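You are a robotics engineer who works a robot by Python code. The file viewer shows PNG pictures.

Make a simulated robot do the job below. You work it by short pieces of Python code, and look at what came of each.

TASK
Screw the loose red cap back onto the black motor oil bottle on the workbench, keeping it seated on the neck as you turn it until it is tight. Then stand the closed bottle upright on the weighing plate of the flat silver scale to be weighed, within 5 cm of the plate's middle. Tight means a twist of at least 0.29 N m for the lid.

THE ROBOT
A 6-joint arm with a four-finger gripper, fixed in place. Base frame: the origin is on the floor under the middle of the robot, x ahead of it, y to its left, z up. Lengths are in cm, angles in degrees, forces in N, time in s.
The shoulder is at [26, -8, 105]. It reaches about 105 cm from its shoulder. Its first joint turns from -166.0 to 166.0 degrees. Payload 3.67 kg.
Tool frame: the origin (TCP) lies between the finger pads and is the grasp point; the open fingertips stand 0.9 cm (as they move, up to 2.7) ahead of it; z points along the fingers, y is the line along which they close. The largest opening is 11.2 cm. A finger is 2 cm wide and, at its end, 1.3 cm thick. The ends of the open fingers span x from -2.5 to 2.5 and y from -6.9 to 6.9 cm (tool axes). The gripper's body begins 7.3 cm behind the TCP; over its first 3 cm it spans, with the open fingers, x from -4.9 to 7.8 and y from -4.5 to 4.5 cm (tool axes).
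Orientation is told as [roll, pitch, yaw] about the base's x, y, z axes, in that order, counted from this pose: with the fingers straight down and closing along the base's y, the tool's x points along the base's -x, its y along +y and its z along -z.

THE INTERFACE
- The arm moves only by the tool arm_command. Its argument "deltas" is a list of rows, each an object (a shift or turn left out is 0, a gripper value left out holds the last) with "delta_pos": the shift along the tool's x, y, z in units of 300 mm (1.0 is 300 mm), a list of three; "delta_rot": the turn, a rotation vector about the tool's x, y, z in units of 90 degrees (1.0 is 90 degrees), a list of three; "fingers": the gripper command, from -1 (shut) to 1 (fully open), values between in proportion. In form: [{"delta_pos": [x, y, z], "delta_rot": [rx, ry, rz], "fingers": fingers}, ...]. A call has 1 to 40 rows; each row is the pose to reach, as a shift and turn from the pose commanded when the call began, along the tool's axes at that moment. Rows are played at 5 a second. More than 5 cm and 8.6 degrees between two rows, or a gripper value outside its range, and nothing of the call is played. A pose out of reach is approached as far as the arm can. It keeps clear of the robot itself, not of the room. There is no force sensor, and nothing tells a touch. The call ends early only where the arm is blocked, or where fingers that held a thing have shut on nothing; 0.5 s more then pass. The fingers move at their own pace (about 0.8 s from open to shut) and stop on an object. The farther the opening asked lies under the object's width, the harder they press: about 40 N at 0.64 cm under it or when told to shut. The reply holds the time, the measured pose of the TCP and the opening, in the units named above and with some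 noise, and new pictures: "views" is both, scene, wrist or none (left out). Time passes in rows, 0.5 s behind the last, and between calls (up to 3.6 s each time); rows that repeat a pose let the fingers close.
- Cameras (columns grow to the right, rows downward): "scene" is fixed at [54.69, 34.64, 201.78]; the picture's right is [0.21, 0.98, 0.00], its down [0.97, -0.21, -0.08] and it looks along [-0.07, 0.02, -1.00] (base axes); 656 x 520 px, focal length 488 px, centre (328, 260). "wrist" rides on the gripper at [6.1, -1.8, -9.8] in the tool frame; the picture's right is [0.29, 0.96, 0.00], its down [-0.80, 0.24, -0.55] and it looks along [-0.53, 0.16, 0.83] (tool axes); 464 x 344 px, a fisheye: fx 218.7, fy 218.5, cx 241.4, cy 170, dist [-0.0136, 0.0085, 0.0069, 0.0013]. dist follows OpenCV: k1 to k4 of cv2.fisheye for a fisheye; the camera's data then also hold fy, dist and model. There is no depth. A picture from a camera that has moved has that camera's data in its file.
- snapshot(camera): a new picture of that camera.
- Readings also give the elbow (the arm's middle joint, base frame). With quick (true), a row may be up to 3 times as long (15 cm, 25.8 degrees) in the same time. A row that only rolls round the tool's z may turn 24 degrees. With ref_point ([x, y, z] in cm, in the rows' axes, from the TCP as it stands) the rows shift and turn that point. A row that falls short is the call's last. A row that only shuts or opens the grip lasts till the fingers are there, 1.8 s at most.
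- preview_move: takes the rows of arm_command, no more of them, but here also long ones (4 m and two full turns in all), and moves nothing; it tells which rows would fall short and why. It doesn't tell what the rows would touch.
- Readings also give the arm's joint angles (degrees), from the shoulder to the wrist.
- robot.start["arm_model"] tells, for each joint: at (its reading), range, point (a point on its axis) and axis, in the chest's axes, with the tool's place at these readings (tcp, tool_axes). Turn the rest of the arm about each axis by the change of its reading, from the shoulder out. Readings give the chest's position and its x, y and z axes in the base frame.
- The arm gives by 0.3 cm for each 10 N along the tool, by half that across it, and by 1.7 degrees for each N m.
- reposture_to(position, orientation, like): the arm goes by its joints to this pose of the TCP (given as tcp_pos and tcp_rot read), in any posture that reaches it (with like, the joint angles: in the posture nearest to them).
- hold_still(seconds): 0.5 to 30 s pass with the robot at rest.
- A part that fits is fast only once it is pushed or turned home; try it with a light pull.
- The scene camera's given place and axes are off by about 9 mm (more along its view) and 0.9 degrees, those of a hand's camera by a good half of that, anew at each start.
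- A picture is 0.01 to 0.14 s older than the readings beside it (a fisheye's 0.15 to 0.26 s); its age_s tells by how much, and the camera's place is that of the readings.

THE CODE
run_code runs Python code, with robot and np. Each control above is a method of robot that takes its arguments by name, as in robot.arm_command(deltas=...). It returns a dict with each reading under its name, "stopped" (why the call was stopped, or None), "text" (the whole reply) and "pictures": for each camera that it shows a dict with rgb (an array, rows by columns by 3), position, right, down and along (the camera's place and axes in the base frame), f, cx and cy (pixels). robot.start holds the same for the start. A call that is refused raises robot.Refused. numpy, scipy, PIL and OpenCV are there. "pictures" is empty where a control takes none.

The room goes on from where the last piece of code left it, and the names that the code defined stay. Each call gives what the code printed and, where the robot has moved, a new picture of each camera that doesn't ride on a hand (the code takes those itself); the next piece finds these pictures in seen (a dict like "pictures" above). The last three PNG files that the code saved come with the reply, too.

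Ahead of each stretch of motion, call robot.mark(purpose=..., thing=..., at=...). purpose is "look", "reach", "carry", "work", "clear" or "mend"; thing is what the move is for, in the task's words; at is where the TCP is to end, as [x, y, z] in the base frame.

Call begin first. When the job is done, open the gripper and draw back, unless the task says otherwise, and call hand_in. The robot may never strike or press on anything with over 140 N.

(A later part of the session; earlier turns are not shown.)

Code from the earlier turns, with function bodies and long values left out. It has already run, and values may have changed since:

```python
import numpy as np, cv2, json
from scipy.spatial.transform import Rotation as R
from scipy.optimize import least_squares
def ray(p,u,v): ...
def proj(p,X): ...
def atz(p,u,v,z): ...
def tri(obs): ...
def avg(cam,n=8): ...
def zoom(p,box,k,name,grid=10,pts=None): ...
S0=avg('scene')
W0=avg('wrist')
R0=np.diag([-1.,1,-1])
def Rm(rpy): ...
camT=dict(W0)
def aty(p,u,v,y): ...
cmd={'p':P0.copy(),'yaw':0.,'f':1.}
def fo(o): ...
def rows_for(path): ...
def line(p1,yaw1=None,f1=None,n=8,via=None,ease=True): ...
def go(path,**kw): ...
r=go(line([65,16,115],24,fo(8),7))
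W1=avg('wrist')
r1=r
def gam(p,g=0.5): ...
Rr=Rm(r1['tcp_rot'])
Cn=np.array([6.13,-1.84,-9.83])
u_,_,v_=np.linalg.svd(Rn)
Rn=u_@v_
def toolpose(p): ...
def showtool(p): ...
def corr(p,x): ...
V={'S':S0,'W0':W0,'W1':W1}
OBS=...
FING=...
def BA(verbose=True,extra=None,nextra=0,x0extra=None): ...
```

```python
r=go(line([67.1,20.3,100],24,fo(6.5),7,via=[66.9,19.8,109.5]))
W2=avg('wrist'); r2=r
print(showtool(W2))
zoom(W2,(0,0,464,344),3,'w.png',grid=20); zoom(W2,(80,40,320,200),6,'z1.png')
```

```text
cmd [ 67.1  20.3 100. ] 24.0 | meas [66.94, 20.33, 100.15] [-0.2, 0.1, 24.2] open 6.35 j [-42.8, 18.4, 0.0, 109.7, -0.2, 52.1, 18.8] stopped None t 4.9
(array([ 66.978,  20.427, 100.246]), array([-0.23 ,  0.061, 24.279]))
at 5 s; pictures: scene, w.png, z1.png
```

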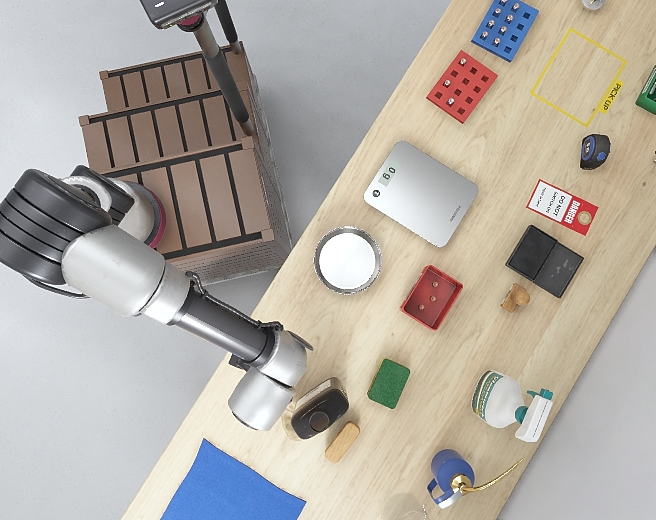

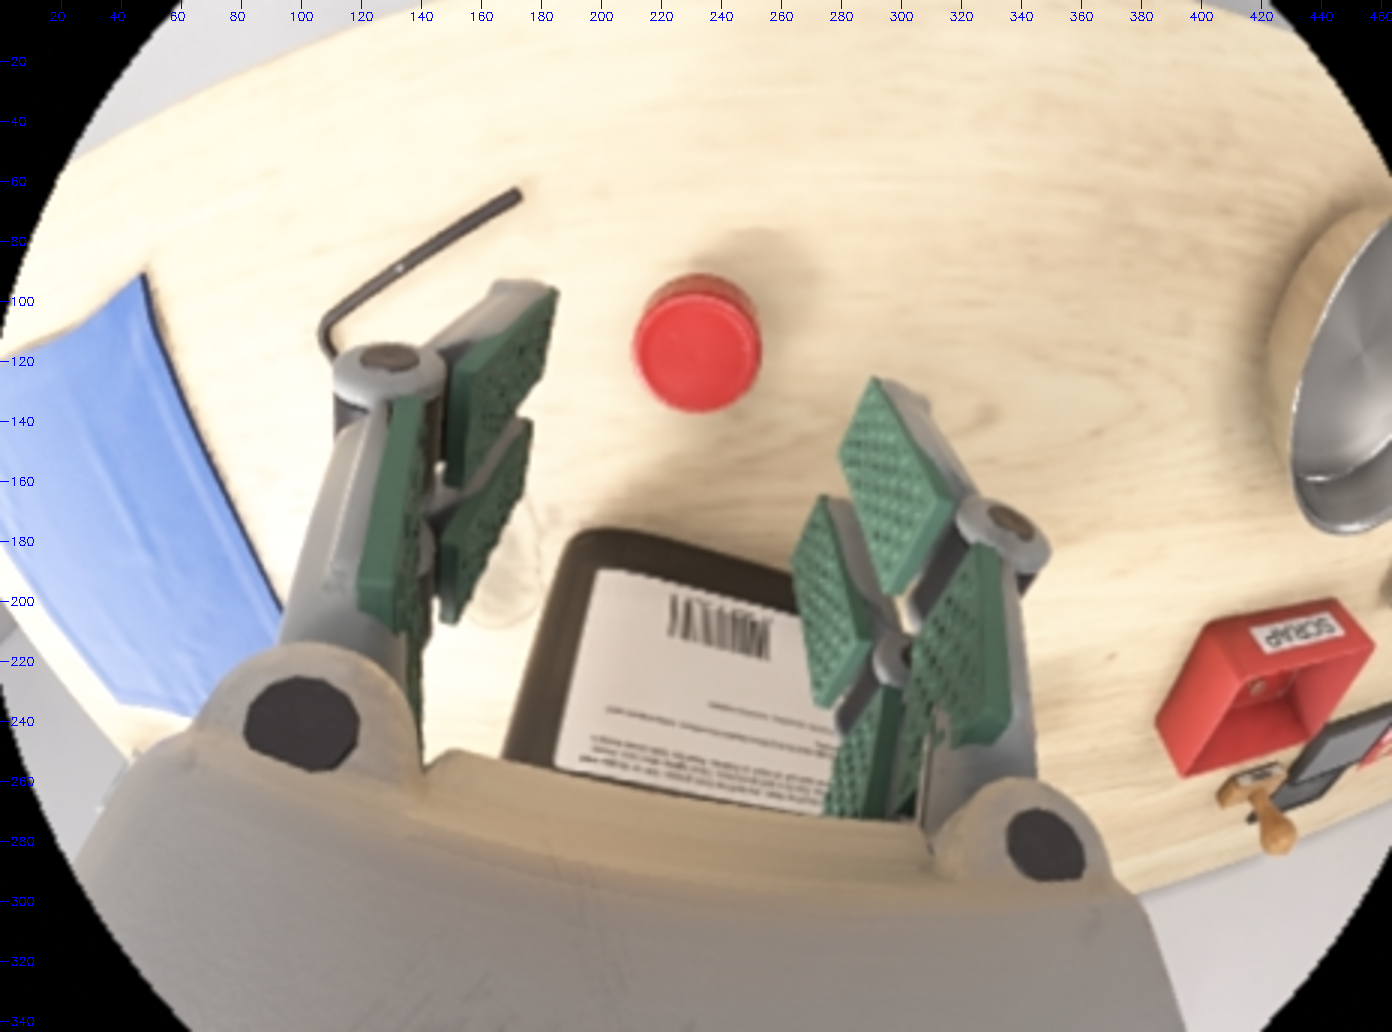

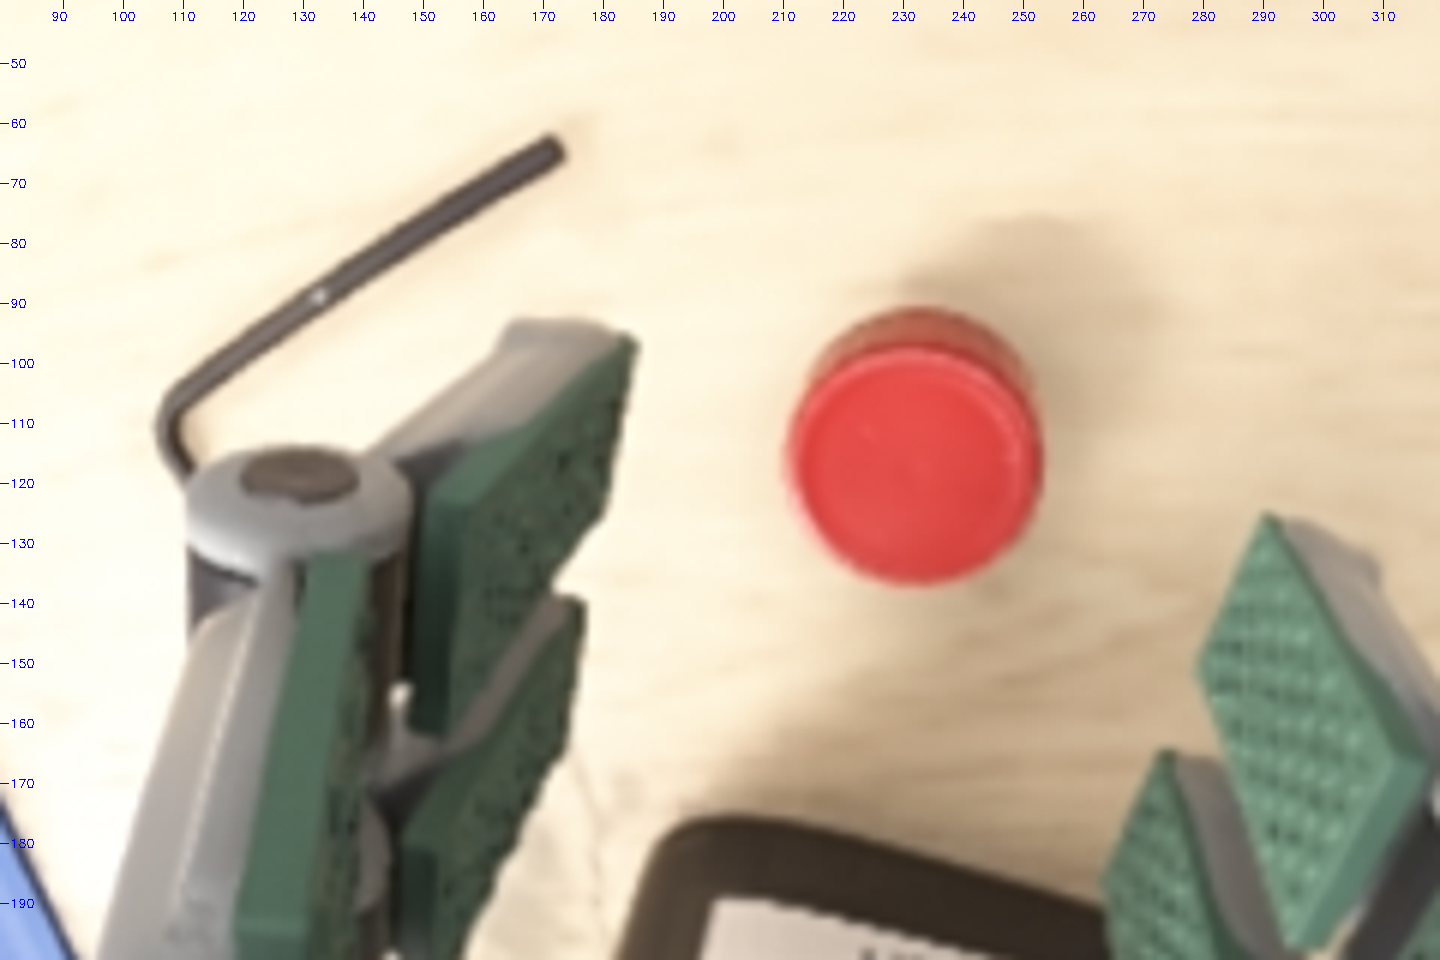

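```python
V['W2']=W2
OBS['cap']['W2']=(231.8,116.8); OBS['key1']['W2']=(172.3,64); OBS['key2']['W2']=(107.6,110); OBS['cloth1']['W2']=(47.3,90); OBS['cloth2'].pop('W2',None); OBS['lab1']['W2']=(198.3,189.3); OBS['lab2']['W2']=(184.3,254.2)
FING['W2']=(6.42,[((2.5,1),(290.4,125)),((.5,1),(278.7,151.3)),((-.5,1),(273,164.3)),((-2.5,1),(262.8,186)),((2.5,-1),(185.8,96)),((.5,-1),(180.2,125.5)),((-.5,-1),(177.3,139.7)),((-2.5,-1),(174,164))])
def BA(verbose=True):
    names=list(OBS); fk=list(FING); wk=[k for k in V if k!='S']
    X0=np.concatenate([tri([(V[k],*uv) for k,uv in OBS[n].items()])[0] for n in names])
    nf=len(fk); o1=12+2*nf; o2=o1+6*len(wk)
    x0=np.concatenate([np.zeros(12),np.full(nf,1.5),np.zeros(nf),np.zeros(6*len(wk)),X0])
    def cams(x):
        Q0={k:corr(p,x) for k,p in V.items()}; Q=dict(Q0)
        for i,k in enumerate(wk):
            e=x[o1+6*i:o1+6*i+6]; q=dict(Q[k]); q['position']=q['position']+e[:3]; dR=R.from_rotvec(np.radians(e[3:])).as_matrix()
            for a in ('right','down','along'): q[a]=dR@q[a]
            Q[k]=q
        return Q0,Q
    def res(x):
        Q0,Q=cams(x); out=[x[0:3]/.6,x[3:6]/.6,x[6:9]/1.,x[9:12]/.9,x[o1:o2]/np.tile([.06,.06,.06,.1,.1,.1],len(wk))]
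        P=x[o2:].reshape(-1,3)
        for n,X in zip(names,P):
            for k,uv in OBS[n].items(): out.append((proj(Q[k],X)[0]-uv)/.4)
        D=dict(zip(names,P)); out.append([(D['key1'][2]-D['key3'][2])/.05,(D['key1'][2]-D['key2'][2])/.1,(D['cloth2'][2]-D['key1'][2])/.3,(D['cloth3'][2]-D['key1'][2])/.3])
        for i,k in enumerate(fk):
            t,Rt=toolpose(V[k]); op,l=FING[k]
            out.append([x[12+nf+i]/.07])
            if op>11.1: out.append([(x[12+i]-.9)/.1])
            for (fx,sg),uv in l: out.append((proj(Q0[k],t+Rt@np.array([fx,sg*(op/2+x[12+nf+i]),x[12+i]]))[0]-uv)/.7)
        return np.concatenate(out)
    so=least_squares(res,x0,loss='soft_l1'); x=so.x
    sd=np.sqrt(np.diag(np.linalg.inv(so.jac.T@so.jac)))
    P=dict(zip(names,x[o2:].reshape(-1,3)))
    if verbose:
        print('rms',np.sqrt(np.mean(so.fun**2)),'max',np.abs(so.fun).max()); print('wrist',x[:6].round(2),sd[:6].round(2)); print('scene',x[6:12].round(2)); print('tips',fk,x[12:o1].round(2)); print(x[o1:o2].reshape(-1,6).round(2))
        for n,e in zip(names,sd[o2:].reshape(-1,3)): print(n,P[n].round(2),e.round(2))
    return x[:12],P,cams(x)[1]
xc,PT,Q=BA()
for k in ('W2',):
    zt=PT['cap'][2]
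    a=[atz(Q[k],*uv,zt) for uv in [(210.2,116.5),(253.3,116.5),(232,96.6),(232,137)]]
    print(np.linalg.norm(a[0]-a[1]),np.linalg.norm(a[2]-a[3]),np.mean(a,0))
    for h in (1.4,1.6,1.8,2,2.2): print(h,np.linalg.norm((atz(Q[k],233,90.7,zt-h)-np.mean(a,0))[:2]))
```

```text
rms 0.50321479024105 max 2.753053672138143
wrist [ 0.27  0.74  0.01 -0.21 -0.44 -0.3 ] [0.05 0.05 0.12 0.19 0.22 0.14]
scene [-0.44 -0.55 -0.24  0.14  0.12 -0.09]
tips ['W0', 'W1', 'W2'] [0.9  2.14 2.51 0.03 0.06 0.05]
[[ 0.    0.01  0.01  0.03 -0.01  0.14]
 [ 0.02  0.02  0.01  0.02 -0.03 -0.28]
 [-0.02 -0.03 -0.02 -0.03  0.02  0.01]]
cap [67.13 20.51 91.84] [0.13 0.11 0.33]
key1 [67.07 13.23 90.15] [0.11 0.09 0.24]
key2 [75.34  9.7  90.12] [0.16 0.11 0.24]
key3 [76.79 12.37 90.16] [0.16 0.11 0.25]
cloth1 [78.51  0.49 89.99] [0.19 0.14 0.25]
cloth2 [96.63 19.89 90.35] [0.3  0.17 0.31]
cloth3 [ 98.11 -17.24  90.07] [0.43 0.29 0.36]
button [33.2  50.12 91.7 ] [0.25 0.35 0.41]
lab1 [74.54 22.43 93.45] [0.27 0.16 0.4 ]
lab2 [ 74.95  22.72 100.86] [0.16 0.1  0.19]
neck [ 75.67  27.8  110.96] [0.2  0.19 0.21]
3.8020252180360785 3.841326410219583 [67.13666438 20.5154776  91.84489875]
1.4 2.0648806141911846
1.6 2.017978268269633
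1.8 1.9710967122174468
2 1.9242374655900183
2.2 1.8774021988924499
at 5 s; pictures: none, as the robot has not moved
```

```python
robot.mark(purpose='reach',thing='red cap',at=[67.2,20.5,93.1])
path=line([67.2,20.5,93.05],24,fo(5.6),6)
path+=[(path[-1][0],24,-1.)]
r=go(path)
W3=avg('wrist'); r3=r
print(showtool(W3))
zoom(W3,(0,0,464,344),3,'w.png',grid=20); zoom(W3,(150,80,320,230),7,'z1.png')
```

```text
cmd [67.2  20.5  93.05] 24 | meas [67.16, 20.43, 93.4] [0.3, 0.0, 24.2] open 3.81 j [-42.6, 24.0, 0.0, 113.4, 0.2, 42.4, 18.3] stopped None t 7.7
(array([67.019, 20.368, 93.223]), array([ 0.131, -0.077, 24.214]))
at 8 s; pictures: scene, w.png, z1.png
```

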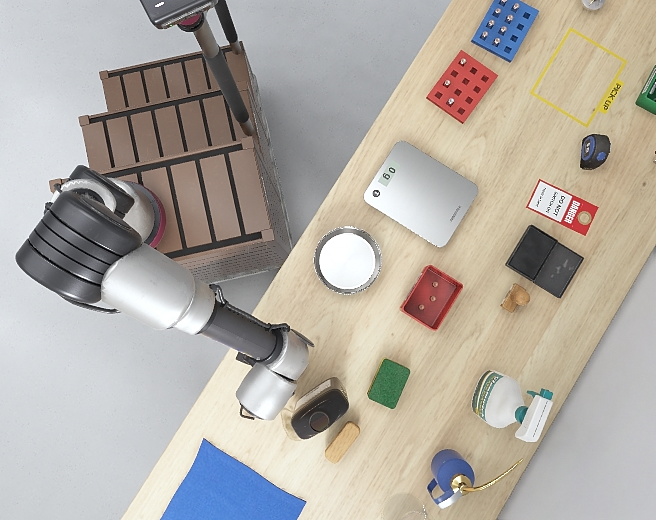

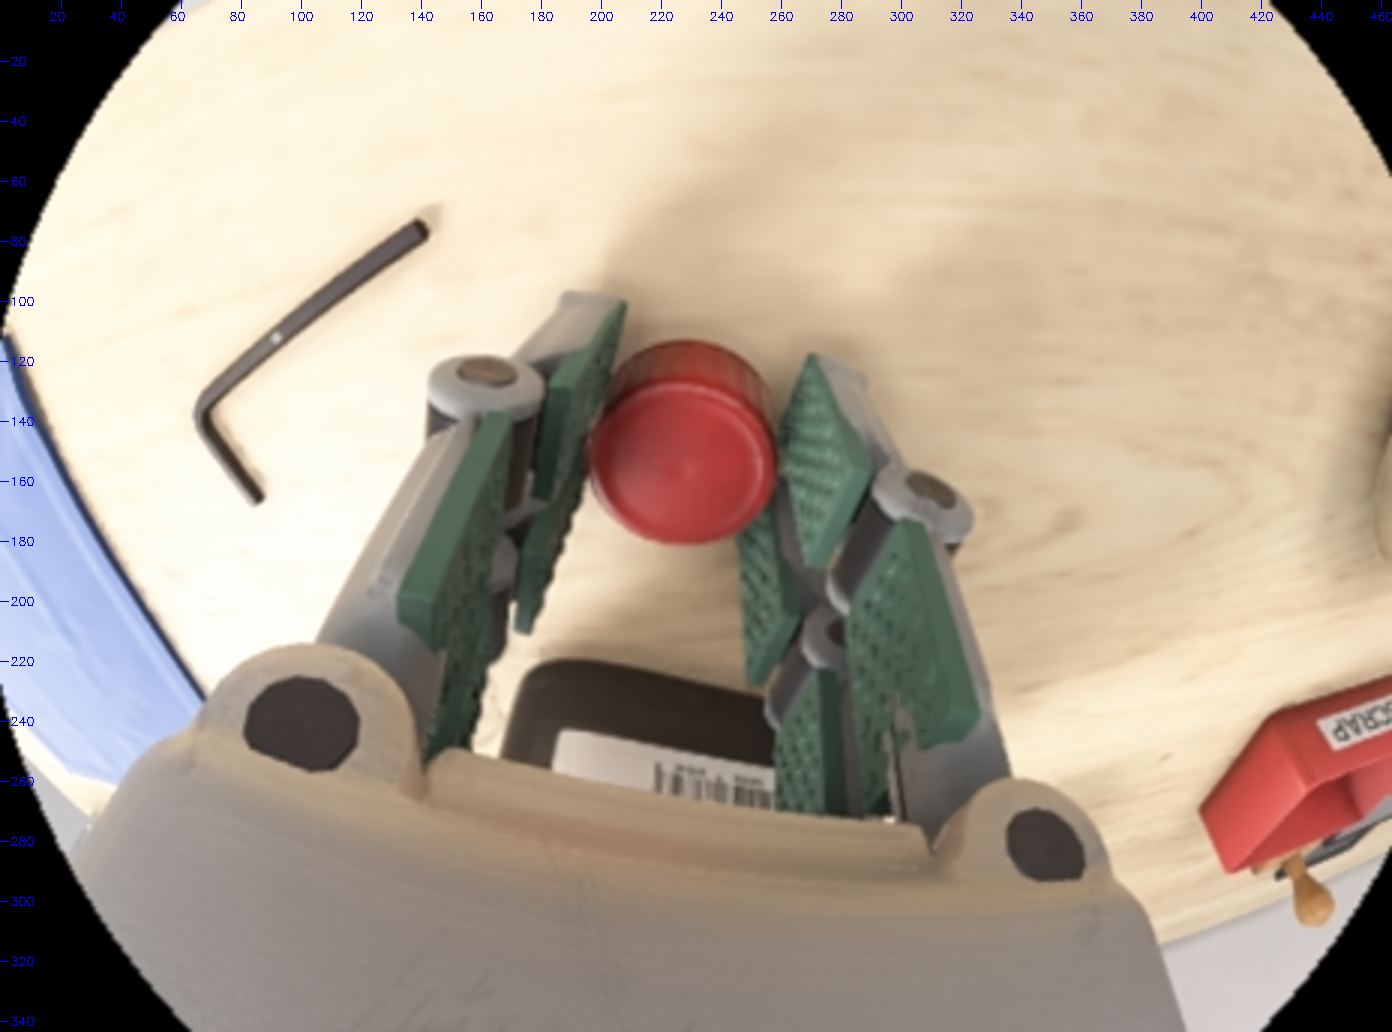

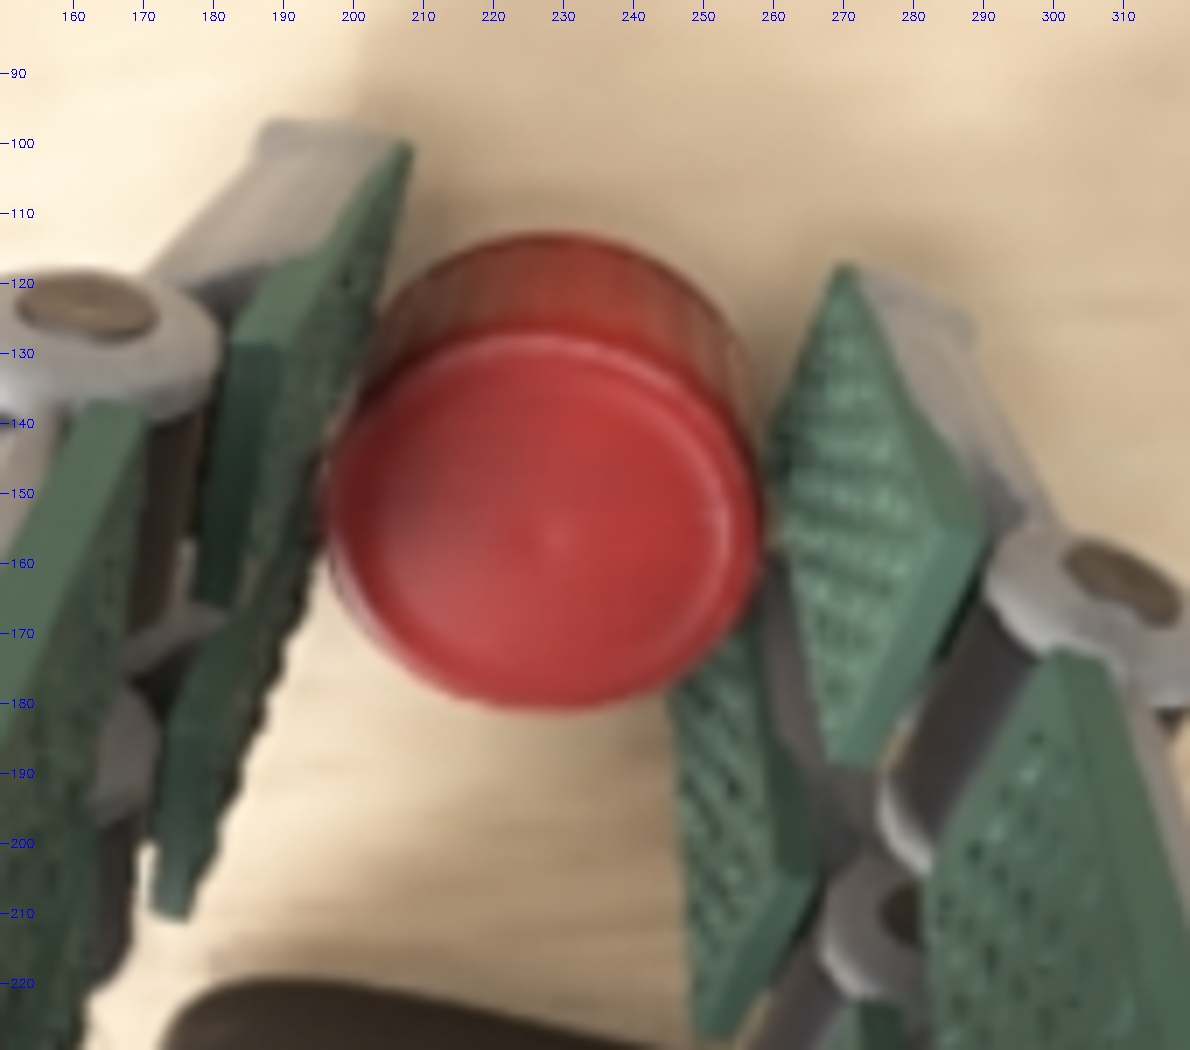

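```python
V['W3']=W3
OBS['key1']['W3']=(140.7,75.5); OBS['key2']['W3']=(66.8,137.3); OBS['key3']['W3']=(86.3,166.8); OBS['lab1']['W3']=(187,242.6)
FING['W3']=(3.8,[((2.5,1),(269.3,117)),((2.5,-1),(208.5,100.3))])
xc,PT,Q=BA()
def toolcam(p):
    q=corr(p,xc); t,Rt=toolpose(p)
    for k in ('right','down','along'): q[k]=Rt.T@q[k]
    q['position']=Rt.T@(q['position']-t); return q
from scipy.ndimage import map_coordinates
def edges(p,c,angs,r0,r1,fn):
    im=fn(p['rgb'].astype(float)); out=[]
    for a in np.radians(angs):
        rr=np.arange(r0,r1,.1); v=map_coordinates(im,[c[1]+rr*np.sin(a),c[0]+rr*np.cos(a)],order=3)
        i=np.argmax(np.gradient(v)); out.append((c[0]+rr[i]*np.cos(a),c[1]+rr[i]*np.sin(a)))
    return np.array(out)
def circ(P):
    A=np.c_[2*P[:,:2],np.ones(len(P))]; x=np.linalg.lstsq(A,(P[:,:2]**2).sum(1),rcond=None)[0]; r=np.sqrt(x[2]+x[0]**2+x[1]**2)
    return x[:2].round(3),round(r,3),round(np.std(np.linalg.norm(P[:,:2]-x[:2],axis=1)),3)
T3=toolcam(W3)
et=edges(W3,(227,153),np.arange(62,170,6),24,34,lambda a:a[...,1]); eb=edges(W3,(228,138),np.arange(215,345,6),21,33,lambda a:a[...,1])
et2=np.vstack([et,[(258.3,155),(226,126.3),(196,150)]])
for z in (1.0,1.2,1.4,1.6): print('top',z,circ(np.array([atz(T3,*e,z) for e in et2])))
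for z in (3.0,3.2,3.4,3.6): print('bot',z,circ(np.array([atz(T3,*e,z) for e in eb])))
zoom(W3,(150,80,320,230),7,'z1.png',pts=np.vstack([et2,eb]))
```

```text
rms 0.5200605996227413 max 3.17336724459705
wrist [ 0.25  0.75 -0.01 -0.19 -0.29 -0.27] [0.05 0.04 0.12 0.16 0.18 0.13]
scene [-0.35 -0.59 -0.29  0.14  0.2  -0.16]
tips ['W0', 'W1', 'W2', 'W3'] [ 0.9   2.15  2.52  2.71  0.03  0.06  0.05 -0.  ]
[[ 0.    0.01  0.01  0.02 -0.02  0.11]
 [ 0.01  0.02  0.02  0.03 -0.01 -0.32]
 [-0.06 -0.04 -0.04 -0.06  0.07  0.02]
 [ 0.04  0.01  0.01  0.02 -0.03  0.  ]]
cap [67.05 20.48 91.86] [0.12 0.09 0.31]
key1 [67.   13.2  90.16] [0.08 0.06 0.18]
key2 [75.22  9.63 90.14] [0.13 0.09 0.18]
key3 [76.68 12.32 90.16] [0.13 0.08 0.18]
cloth1 [78.41  0.44 89.98] [0.17 0.12 0.23]
cloth2 [96.52 19.81 90.31] [0.26 0.14 0.27]
cloth3 [ 97.94 -17.27  90.08] [0.39 0.26 0.32]
button [33.18 50.09 91.77] [0.24 0.33 0.38]
lab1 [74.72 22.55 93.  ] [0.18 0.11 0.21]
lab2 [ 74.94  22.71 100.79] [0.16 0.09 0.19]
neck [ 75.62  27.73 110.97] [0.19 0.17 0.21]
top 1.0 (array([ 0.088, -0.028]), np.float64(1.813), np.float64(0.051))
top 1.2 (array([-0.028, -0.008]), np.float64(1.846), np.float64(0.052))
top 1.4 (array([-0.144,  0.011]), np.float64(1.88), np.float64(0.053))
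top 1.6 (array([-0.26 ,  0.031]), np.float64(1.913), np.float64(0.054))
bot 3.0 (array([ 0.167, -0.065]), np.float64(1.846), np.float64(0.025))
bot 3.2 (array([ 0.07 , -0.049]), np.float64(1.875), np.float64(0.025))
bot 3.4 (array([-0.027, -0.033]), np.float64(1.904), np.float64(0.025))
bot 3.6 (array([-0.124, -0.017]), np.float64(1.932), np.float64(0.026))
at 8 s; pictures: z1.png
```

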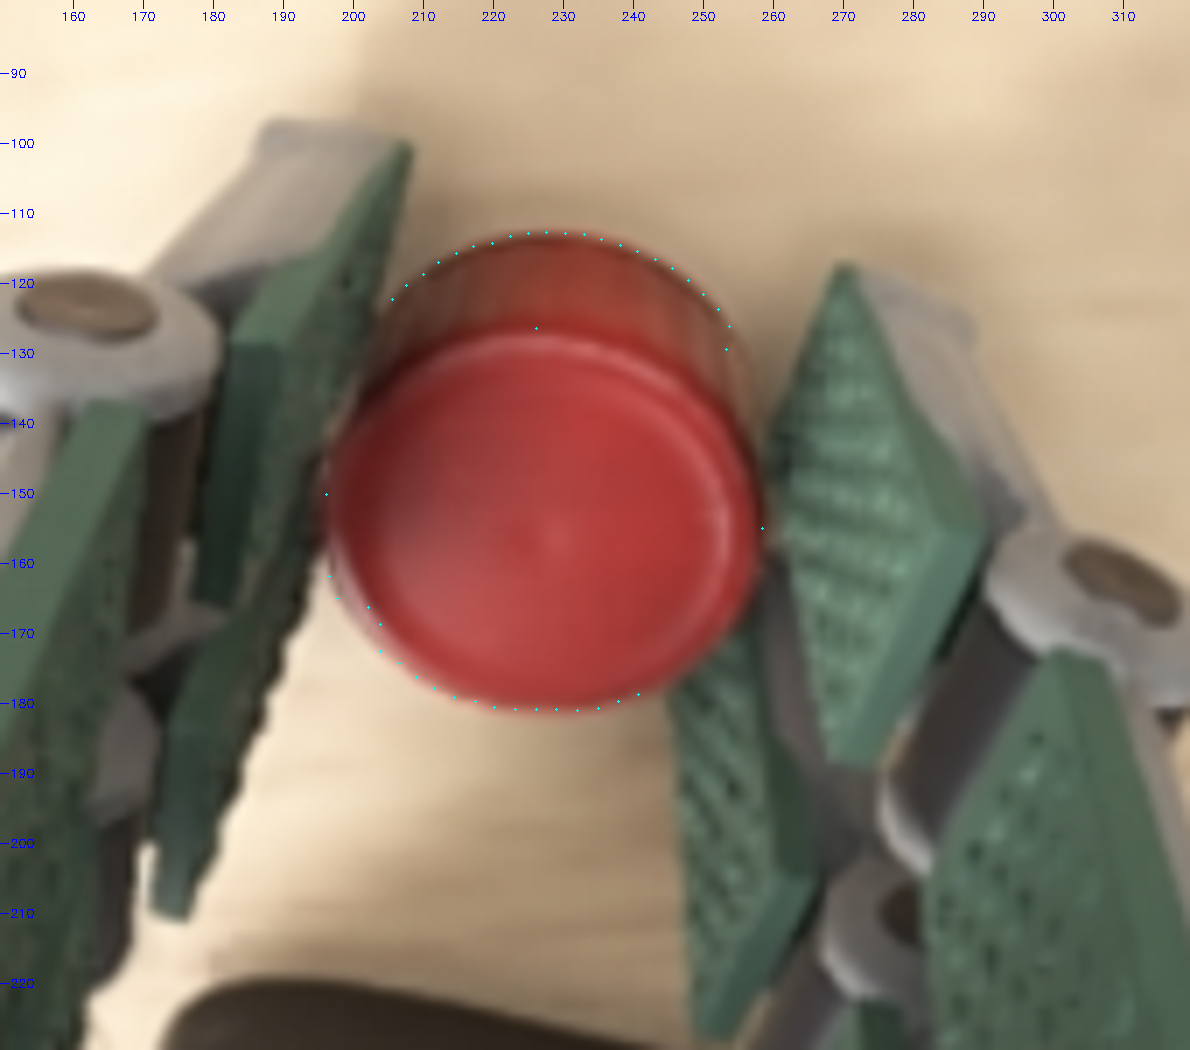

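```python
def ss(t): t=np.clip(t,0,1); return t*t*(3-2*t)
def trap(n,a=3):
    v=np.minimum(np.minimum(np.arange(1,n+1),np.arange(n,0,-1))/a,1.); return np.cumsum(v)/v.sum()
p0=cmd['p'].copy(); p1=np.array([75.7,27.75,118.5]); n=24
path=[]
for i,t in enumerate(trap(n)):
    u=(i+1)/n
    xy=p0[:2]+(p1[:2]-p0[:2])*ss((u-.35)/.65); z=p0[2]+(p1[2]-p0[2])*ss(u/.65)
    path.append((np.r_[xy,z],24+(207-24)*t,-1.))
pv=robot.preview_move(deltas=rows_for(path)); print(pv['text'])
if 'every row is in reach' in pv['text']:
    robot.mark(purpose='carry',thing='red cap',at=[75.7,27.75,113.0])
    r=go(path); W4=avg('wrist'); r4=r
    print(showtool(W4))
    zoom(W4,(0,0,464,344),3,'w.png',grid=20); zoom(gam(W4),(150,40,320,190),7,'z1.png')
```

```text
every row is in reach
cmd [ 75.7   27.75 118.5 ] 207.0 | meas [75.59, 27.81, 118.51] [0.1, 0.0, -153.2] open 3.81 j [-42.3, 26.8, 0.0, 67.0, 0.0, 86.0, -164.5] stopped None t 13.0
(array([ 75.547,  27.648, 118.629]), array([ 6.00000e-02,  1.23000e-01, -1.53129e+02]))
at 13 s; pictures: scene, w.png, z1.png
```

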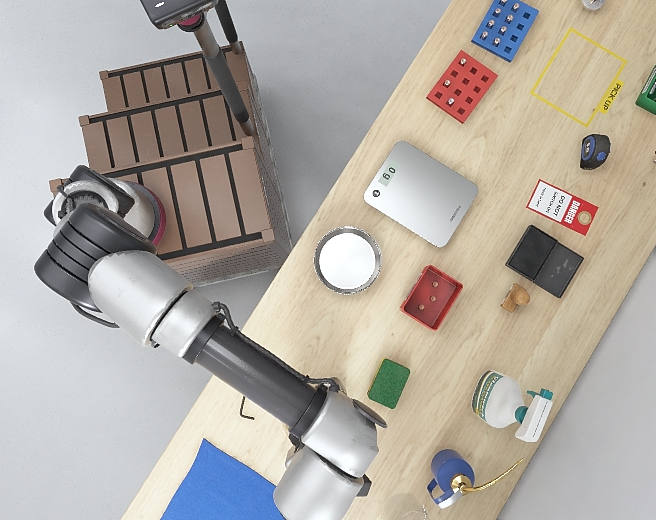

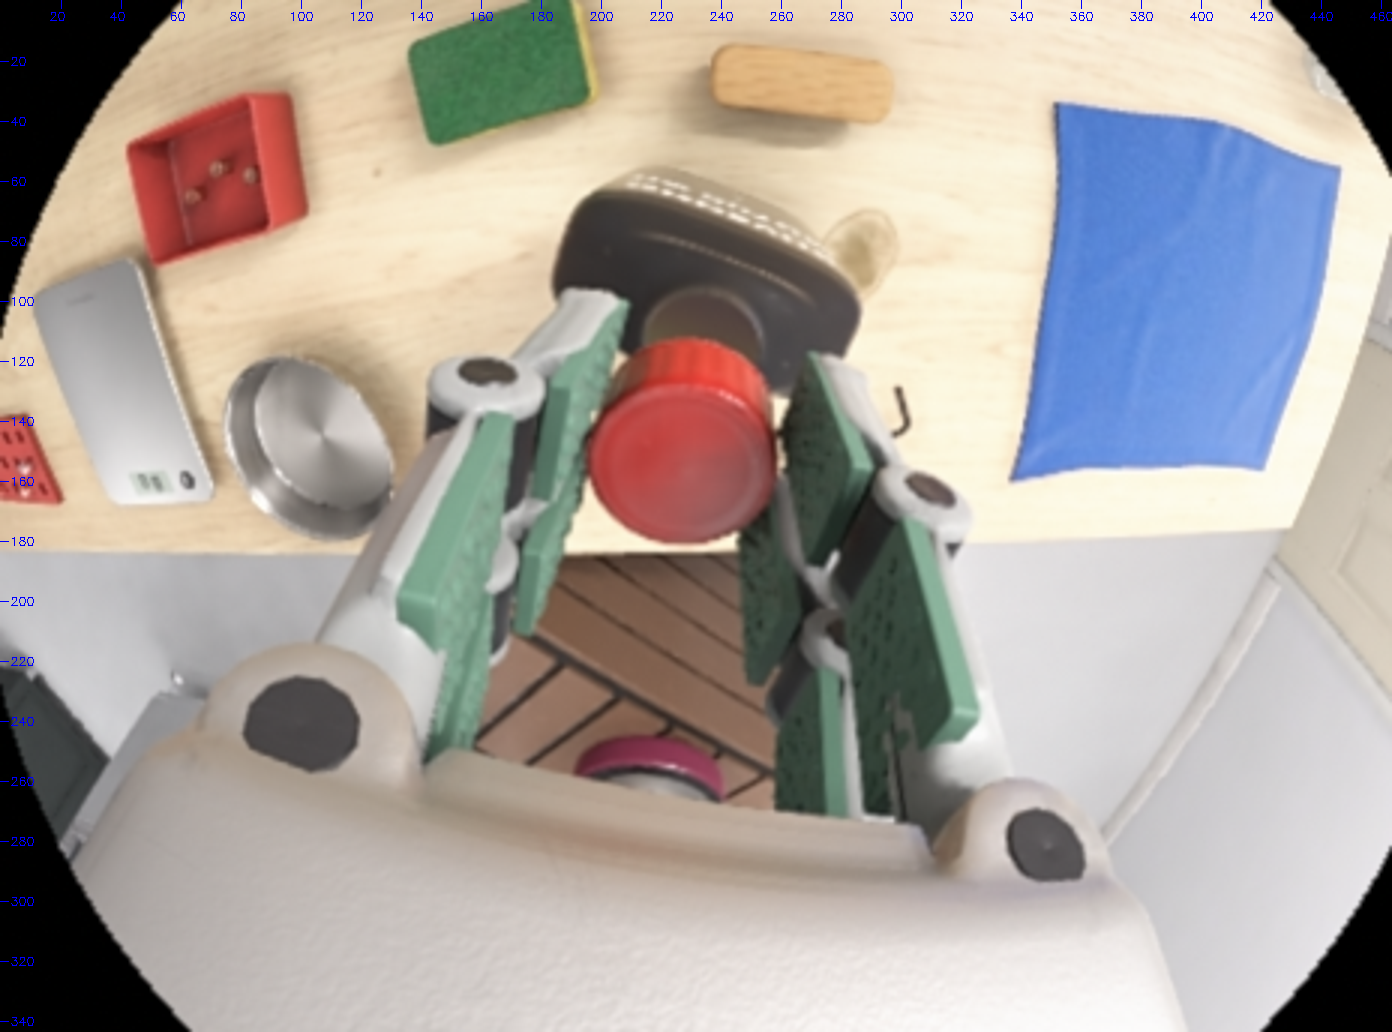

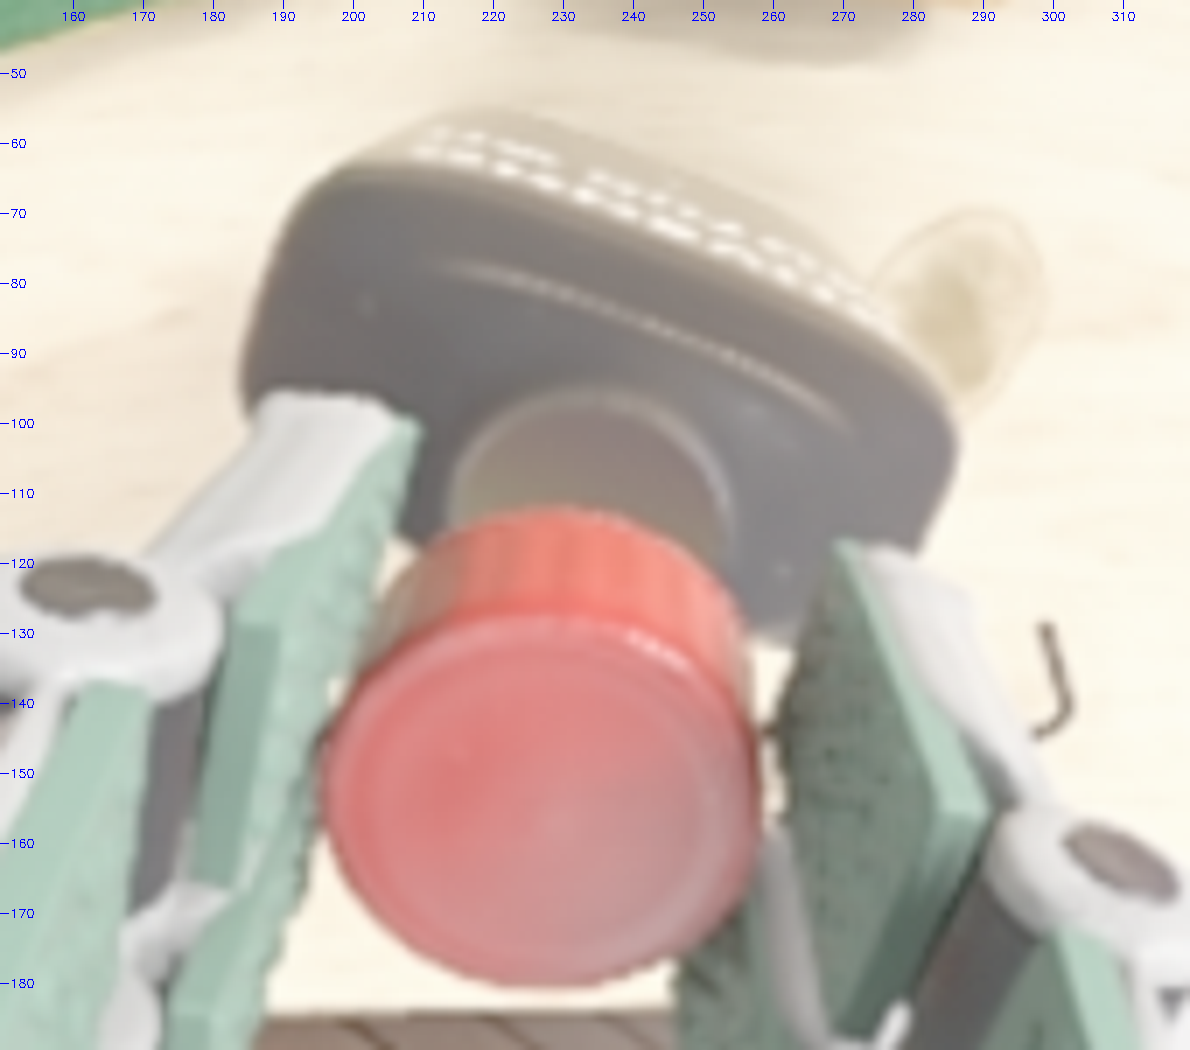

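```python
V['W4']=W4
def ridge(p,c,angs,r0,r1):
    im=p['rgb'].astype(float).mean(2); out=[]
    for a in np.radians(angs):
        rr=np.arange(r0,r1,.05); v=map_coordinates(im,[c[1]+rr*np.sin(a),c[0]+rr*np.cos(a)],order=3)
        i=np.argmax(v); out.append((c[0]+rr[i]*np.cos(a),c[1]+rr[i]*np.sin(a)))
    return np.array(out)
e4=ridge(W4,(234,114.5),np.arange(190,362,8),17.5,22)
q4=corr(W4,xc)
for z in (110.6,111,111.4): print(z,circ(np.array([atz(q4,*e,z) for e in e4])))
c,_,_=circ(np.array([atz(q4,*e,111) for e in e4]))
OBS['neck']['W4']=tuple(proj(q4,np.r_[c,111])[0])
e1=edges(W1,(250.2,260.8),np.arange(0,360,15),4,16,lambda a:np.log(a.mean(2)+5))
for z in (110.6,111,111.4): print('W1',z,circ(np.array([atz(Q['W1'],*e,z) for e in e1])))
c1,_,_=circ(np.array([atz(Q['W1'],*e,111) for e in e1])); OBS['neck']['W1']=tuple(proj(Q['W1'],np.r_[c1,111])[0]); print(OBS['neck'])
OBS['key3']['W4']=(298.8,128.3); OBS['key2']['W4']=(301.8,141.6); OBS['cloth1']['W4']=(336,159.8); OBS['cloth2']['W4']=(351,33.5); OBS['cloth3']['W4']=(446.5,55); OBS['button']['W4']=(62,159.6)
xc,PT,Q=BA()
T4=toolcam(W4)
for z in (7.3,7.6,7.9): print('tool',z,circ(np.array([atz(T4,*e,z) for e in e4])))
zoom(gam(W4),(190,70,280,150),12,'z1.png',pts=e4)
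```

```text
110.6 (array([75.753, 27.551]), np.float64(1.675), np.float64(0.021))
111 (array([75.864, 27.639]), np.float64(1.638), np.float64(0.021))
111.4 (array([75.975, 27.727]), np.float64(1.6), np.float64(0.02))
W1 110.6 (array([76.055, 28.185]), np.float64(1.589), np.float64(0.034))
W1 111 (array([75.594, 27.744]), np.float64(1.545), np.float64(0.033))
W1 111.4 (array([75.134, 27.304]), np.float64(1.5), np.float64(0.032))
{'S': (318.7, 421.5), 'W1': (np.float64(250.42353913607087), np.float64(260.9569817225137)), 'W4': (np.float64(233.8256019037173), np.float64(115.11606656359635))}
rms 12.875120786609584 max 164.32521471675463
wrist [ 0.29  0.77  0.01 -0.1  -0.51 -0.23] [0.04 0.03 0.12 0.1  0.13 0.12]
scene [ 0.09 -0.6  -0.47  0.1   0.39 -0.07]
tips ['W0', 'W1', 'W2', 'W3'] [ 0.9   2.13  2.51  2.69  0.03  0.06  0.05 -0.  ]
[[-0.02  0.02  0.    0.   -0.01  0.23]
 [ 0.04 -0.02 -0.03  0.04  0.02 -0.12]
 [-0.04 -0.05 -0.02 -0.11  0.04  0.02]
 [ 0.1   0.    0.02  0.01 -0.04  0.02]
 [-0.03  0.04  0.03  0.01  0.05 -0.17]]
cap [67.1  20.45 91.91] [0.09 0.07 0.28]
key1 [67.06 13.19 90.2 ] [0.06 0.05 0.17]
key2 [75.29  9.62 90.17] [0.09 0.07 0.16]
key3 [76.74 12.32 90.21] [0.09 0.06 0.16]
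cloth1 [78.33  0.54 90.24] [0.12 0.11 0.2 ]
cloth2 [96.39 19.84 90.54] [0.17 0.11 0.25]
cloth3 [118.55 -31.52  72.67] [53.28 38.58 46.17]
button [33.22 49.95 91.64] [0.22 0.22 0.26]
lab1 [74.76 22.53 93.06] [0.16 0.1  0.2 ]
lab2 [ 74.92  22.69 100.87] [0.15 0.09 0.19]
neck [ 75.73  27.7  110.94] [0.08 0.08 0.13]
tool 7.3 (array([0.356, 0.113]), np.float64(1.606), np.float64(0.02))
tool 7.6 (array([0.249, 0.134]), np.float64(1.634), np.float64(0.02))
tool 7.9 (array([0.143, 0.155]), np.float64(1.662), np.float64(0.021))
at 13 s; pictures: z1.png
```

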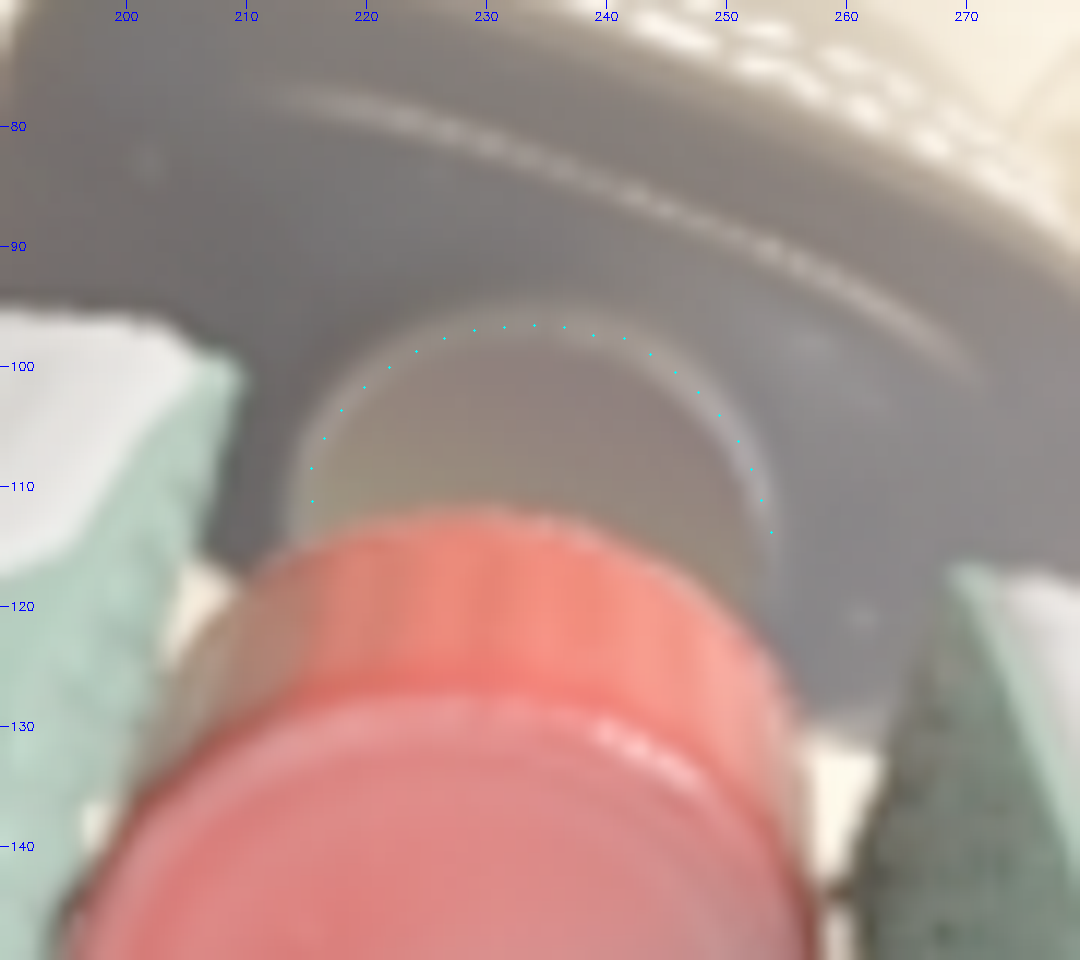

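```python
OBS['cloth3']['W4']=(421,156.3)
xc,PT,Q=BA()
T4=toolcam(W4)
eo=edges(W4,(234,114.5),np.arange(190,362,8),18.5,23,lambda a:-a.mean(2))
for z in (7.4,7.7,8.0): print('neck tool',z,circ(np.array([atz(T4,*e,z) for e in e4])),circ(np.array([atz(T4,*e,z) for e in eo])))
eb4=edges(W4,(228,138),np.arange(222,332,6),21,33,lambda a:-a[...,0])
for z in (3.1,3.3,3.5): print('bot',z,circ(np.array([atz(T4,*e,z) for e in eb[:-1]])),circ(np.array([atz(T4,*e,z) for e in eb4])))
```

```text
rms 0.5818956692917386 max 3.445811752804949
wrist [ 0.25  0.78  0.   -0.1  -0.34 -0.2 ] [0.04 0.03 0.12 0.1  0.13 0.12]
scene [-0.1  -0.56 -0.45  0.09  0.27 -0.15]
tips ['W0', 'W1', 'W2', 'W3'] [ 0.9   2.14  2.51  2.69  0.02  0.06  0.05 -0.  ]
[[ 0.    0.01  0.    0.02 -0.02  0.13]
 [ 0.03  0.01  0.    0.03  0.   -0.34]
 [-0.04 -0.07 -0.04 -0.07  0.06  0.01]
 [ 0.07 -0.01 -0.    0.01 -0.02  0.  ]
 [-0.05  0.04  0.04  0.03  0.07 -0.05]]
cap [67.1  20.44 91.83] [0.09 0.07 0.28]
key1 [67.05 13.16 90.1 ] [0.06 0.05 0.16]
key2 [75.31  9.57 90.06] [0.09 0.07 0.17]
key3 [76.76 12.28 90.11] [0.09 0.06 0.16]
cloth1 [78.36  0.44 90.09] [0.11 0.1  0.19]
cloth2 [96.56 19.77 90.27] [0.16 0.11 0.24]
cloth3 [ 97.83 -17.31  90.26] [0.23 0.22 0.25]
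button [33.3  49.98 91.72] [0.2  0.21 0.24]
lab1 [74.79 22.53 92.96] [0.18 0.1  0.21]
lab2 [ 74.97  22.68 100.78] [0.15 0.09 0.19]
neck [ 75.72  27.69 110.94] [0.08 0.07 0.13]
neck tool 7.4 (array([0.333, 0.121]), np.float64(1.615), np.float64(0.02)) (array([0.364, 0.094]), np.float64(1.708), np.float64(0.014))
neck tool 7.7 (array([0.228, 0.141]), np.float64(1.643), np.float64(0.021)) (array([0.259, 0.114]), np.float64(1.738), np.float64(0.014))
neck tool 8.0 (array([0.123, 0.162]), np.float64(1.671), np.float64(0.021)) (array([0.154, 0.134]), np.float64(1.768), np.float64(0.014))
bot 3.1 (array([ 0.027, -0.026]), np.float64(1.941), np.float64(0.008)) (array([-0.177, -0.047]), np.float64(2.18), np.float64(0.04))
bot 3.3 (array([-0.071, -0.01 ]), np.float64(1.971), np.float64(0.008)) (array([-0.278, -0.032]), np.float64(2.213), np.float64(0.041))
bot 3.5 (array([-0.169,  0.006]), np.float64(2.001), np.float64(0.008)) (array([-0.379, -0.016]), np.float64(2.247), np.float64(0.041))
at 13 s; pictures: none, as the robot has not moved
```

```python
robot.mark(purpose='carry',thing='red cap',at=[75.95,27.75,112.8])
r=go(line([75.95,27.75,114.7],n=4)); W5=avg('wrist'); r5=r
print(showtool(W5))
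def ring(c,r_,n=48): a=np.linspace(0,2*np.pi,n,endpoint=False); return np.array(c)+np.c_[r_*np.cos(a),r_*np.sin(a),0*a]
zoom(gam(W5),(160,50,310,190),8,'z1.png',pts=proj(toolcam(W5),ring([0,0,toolpose(W5)[0][2]-110.94],1.73)))
```

```text
cmd [ 75.95  27.75 114.7 ] 207.0 | meas [75.86, 27.64, 114.91] [0.1, 0.1, -153.2] open 3.81 j [-42.2, 27.1, 0.0, 72.2, 0.0, 80.5, -164.6] stopped None t 14.2
(array([ 75.78 ,  27.692, 114.941]), array([ 6.0000e-02,  1.0700e-01, -1.5319e+02]))
at 14 s; pictures: scene, z1.png
```

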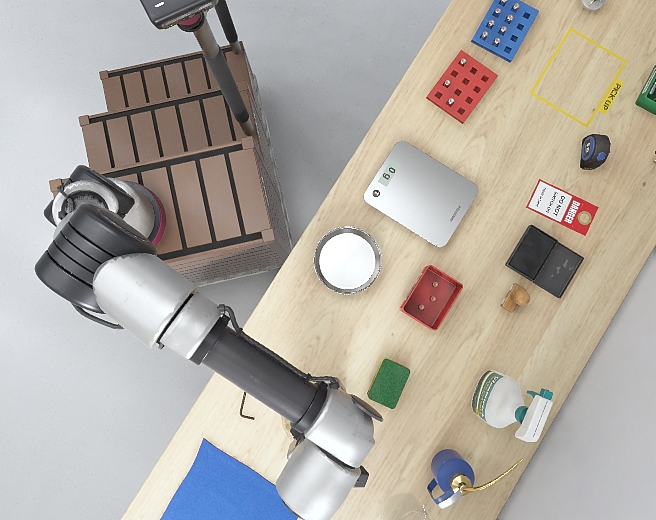

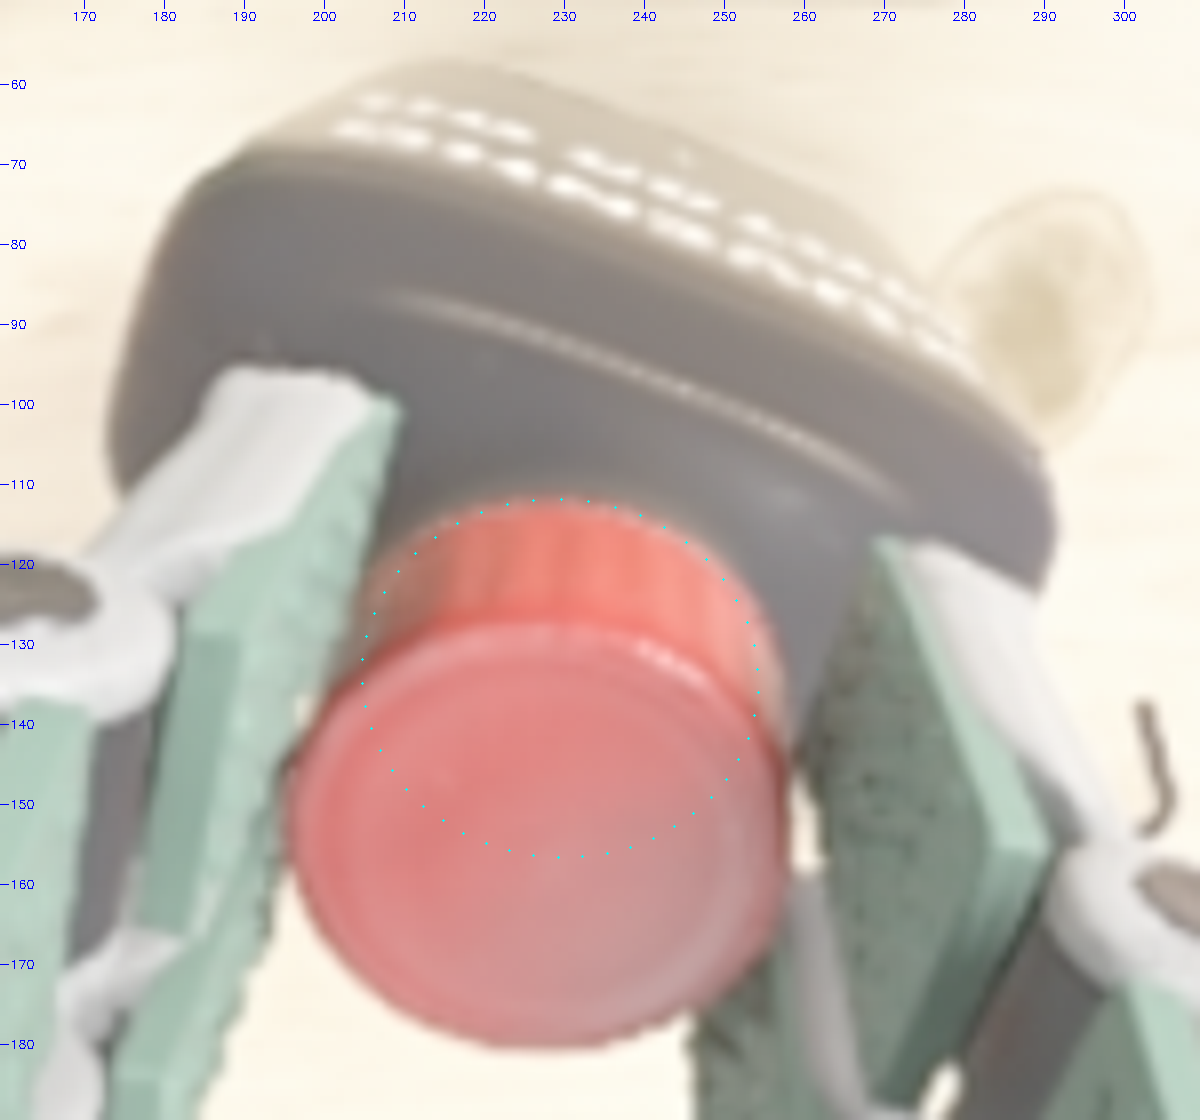

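```python
def state(r,name='z1.png'):
    Wk=avg('wrist',4); t,e=showtool(Wk)
    m=(t+np.array(r['tcp_pos']))/2
    print('tool',t,e,'give',(m-cmd['p']).round(2),'yaw lag',round((e[2]-cmd['yaw']+180)%360-180,2))
    if name: zoom(gam(Wk,.7),(130,20,340,200),6,name)
    return Wk
r=go(line([75.95,27.75,112.9],n=5)); W6=state(r)
```

```text
cmd [ 75.95  27.75 112.9 ] 207.0 | meas [75.83, 27.78, 113.91] [0.2, 0.0, -153.2] open 3.81 j [-42.2, 27.4, 0.0, 73.2, -0.1, 79.3, -164.6] stopped None t 15.4
tool [ 75.684  27.656 114.   ] [ 1.07000e-01  3.00000e-02 -1.53034e+02] give [-0.19 -0.03  1.05] yaw lag -0.03
at 15 s; pictures: scene, z1.png
```

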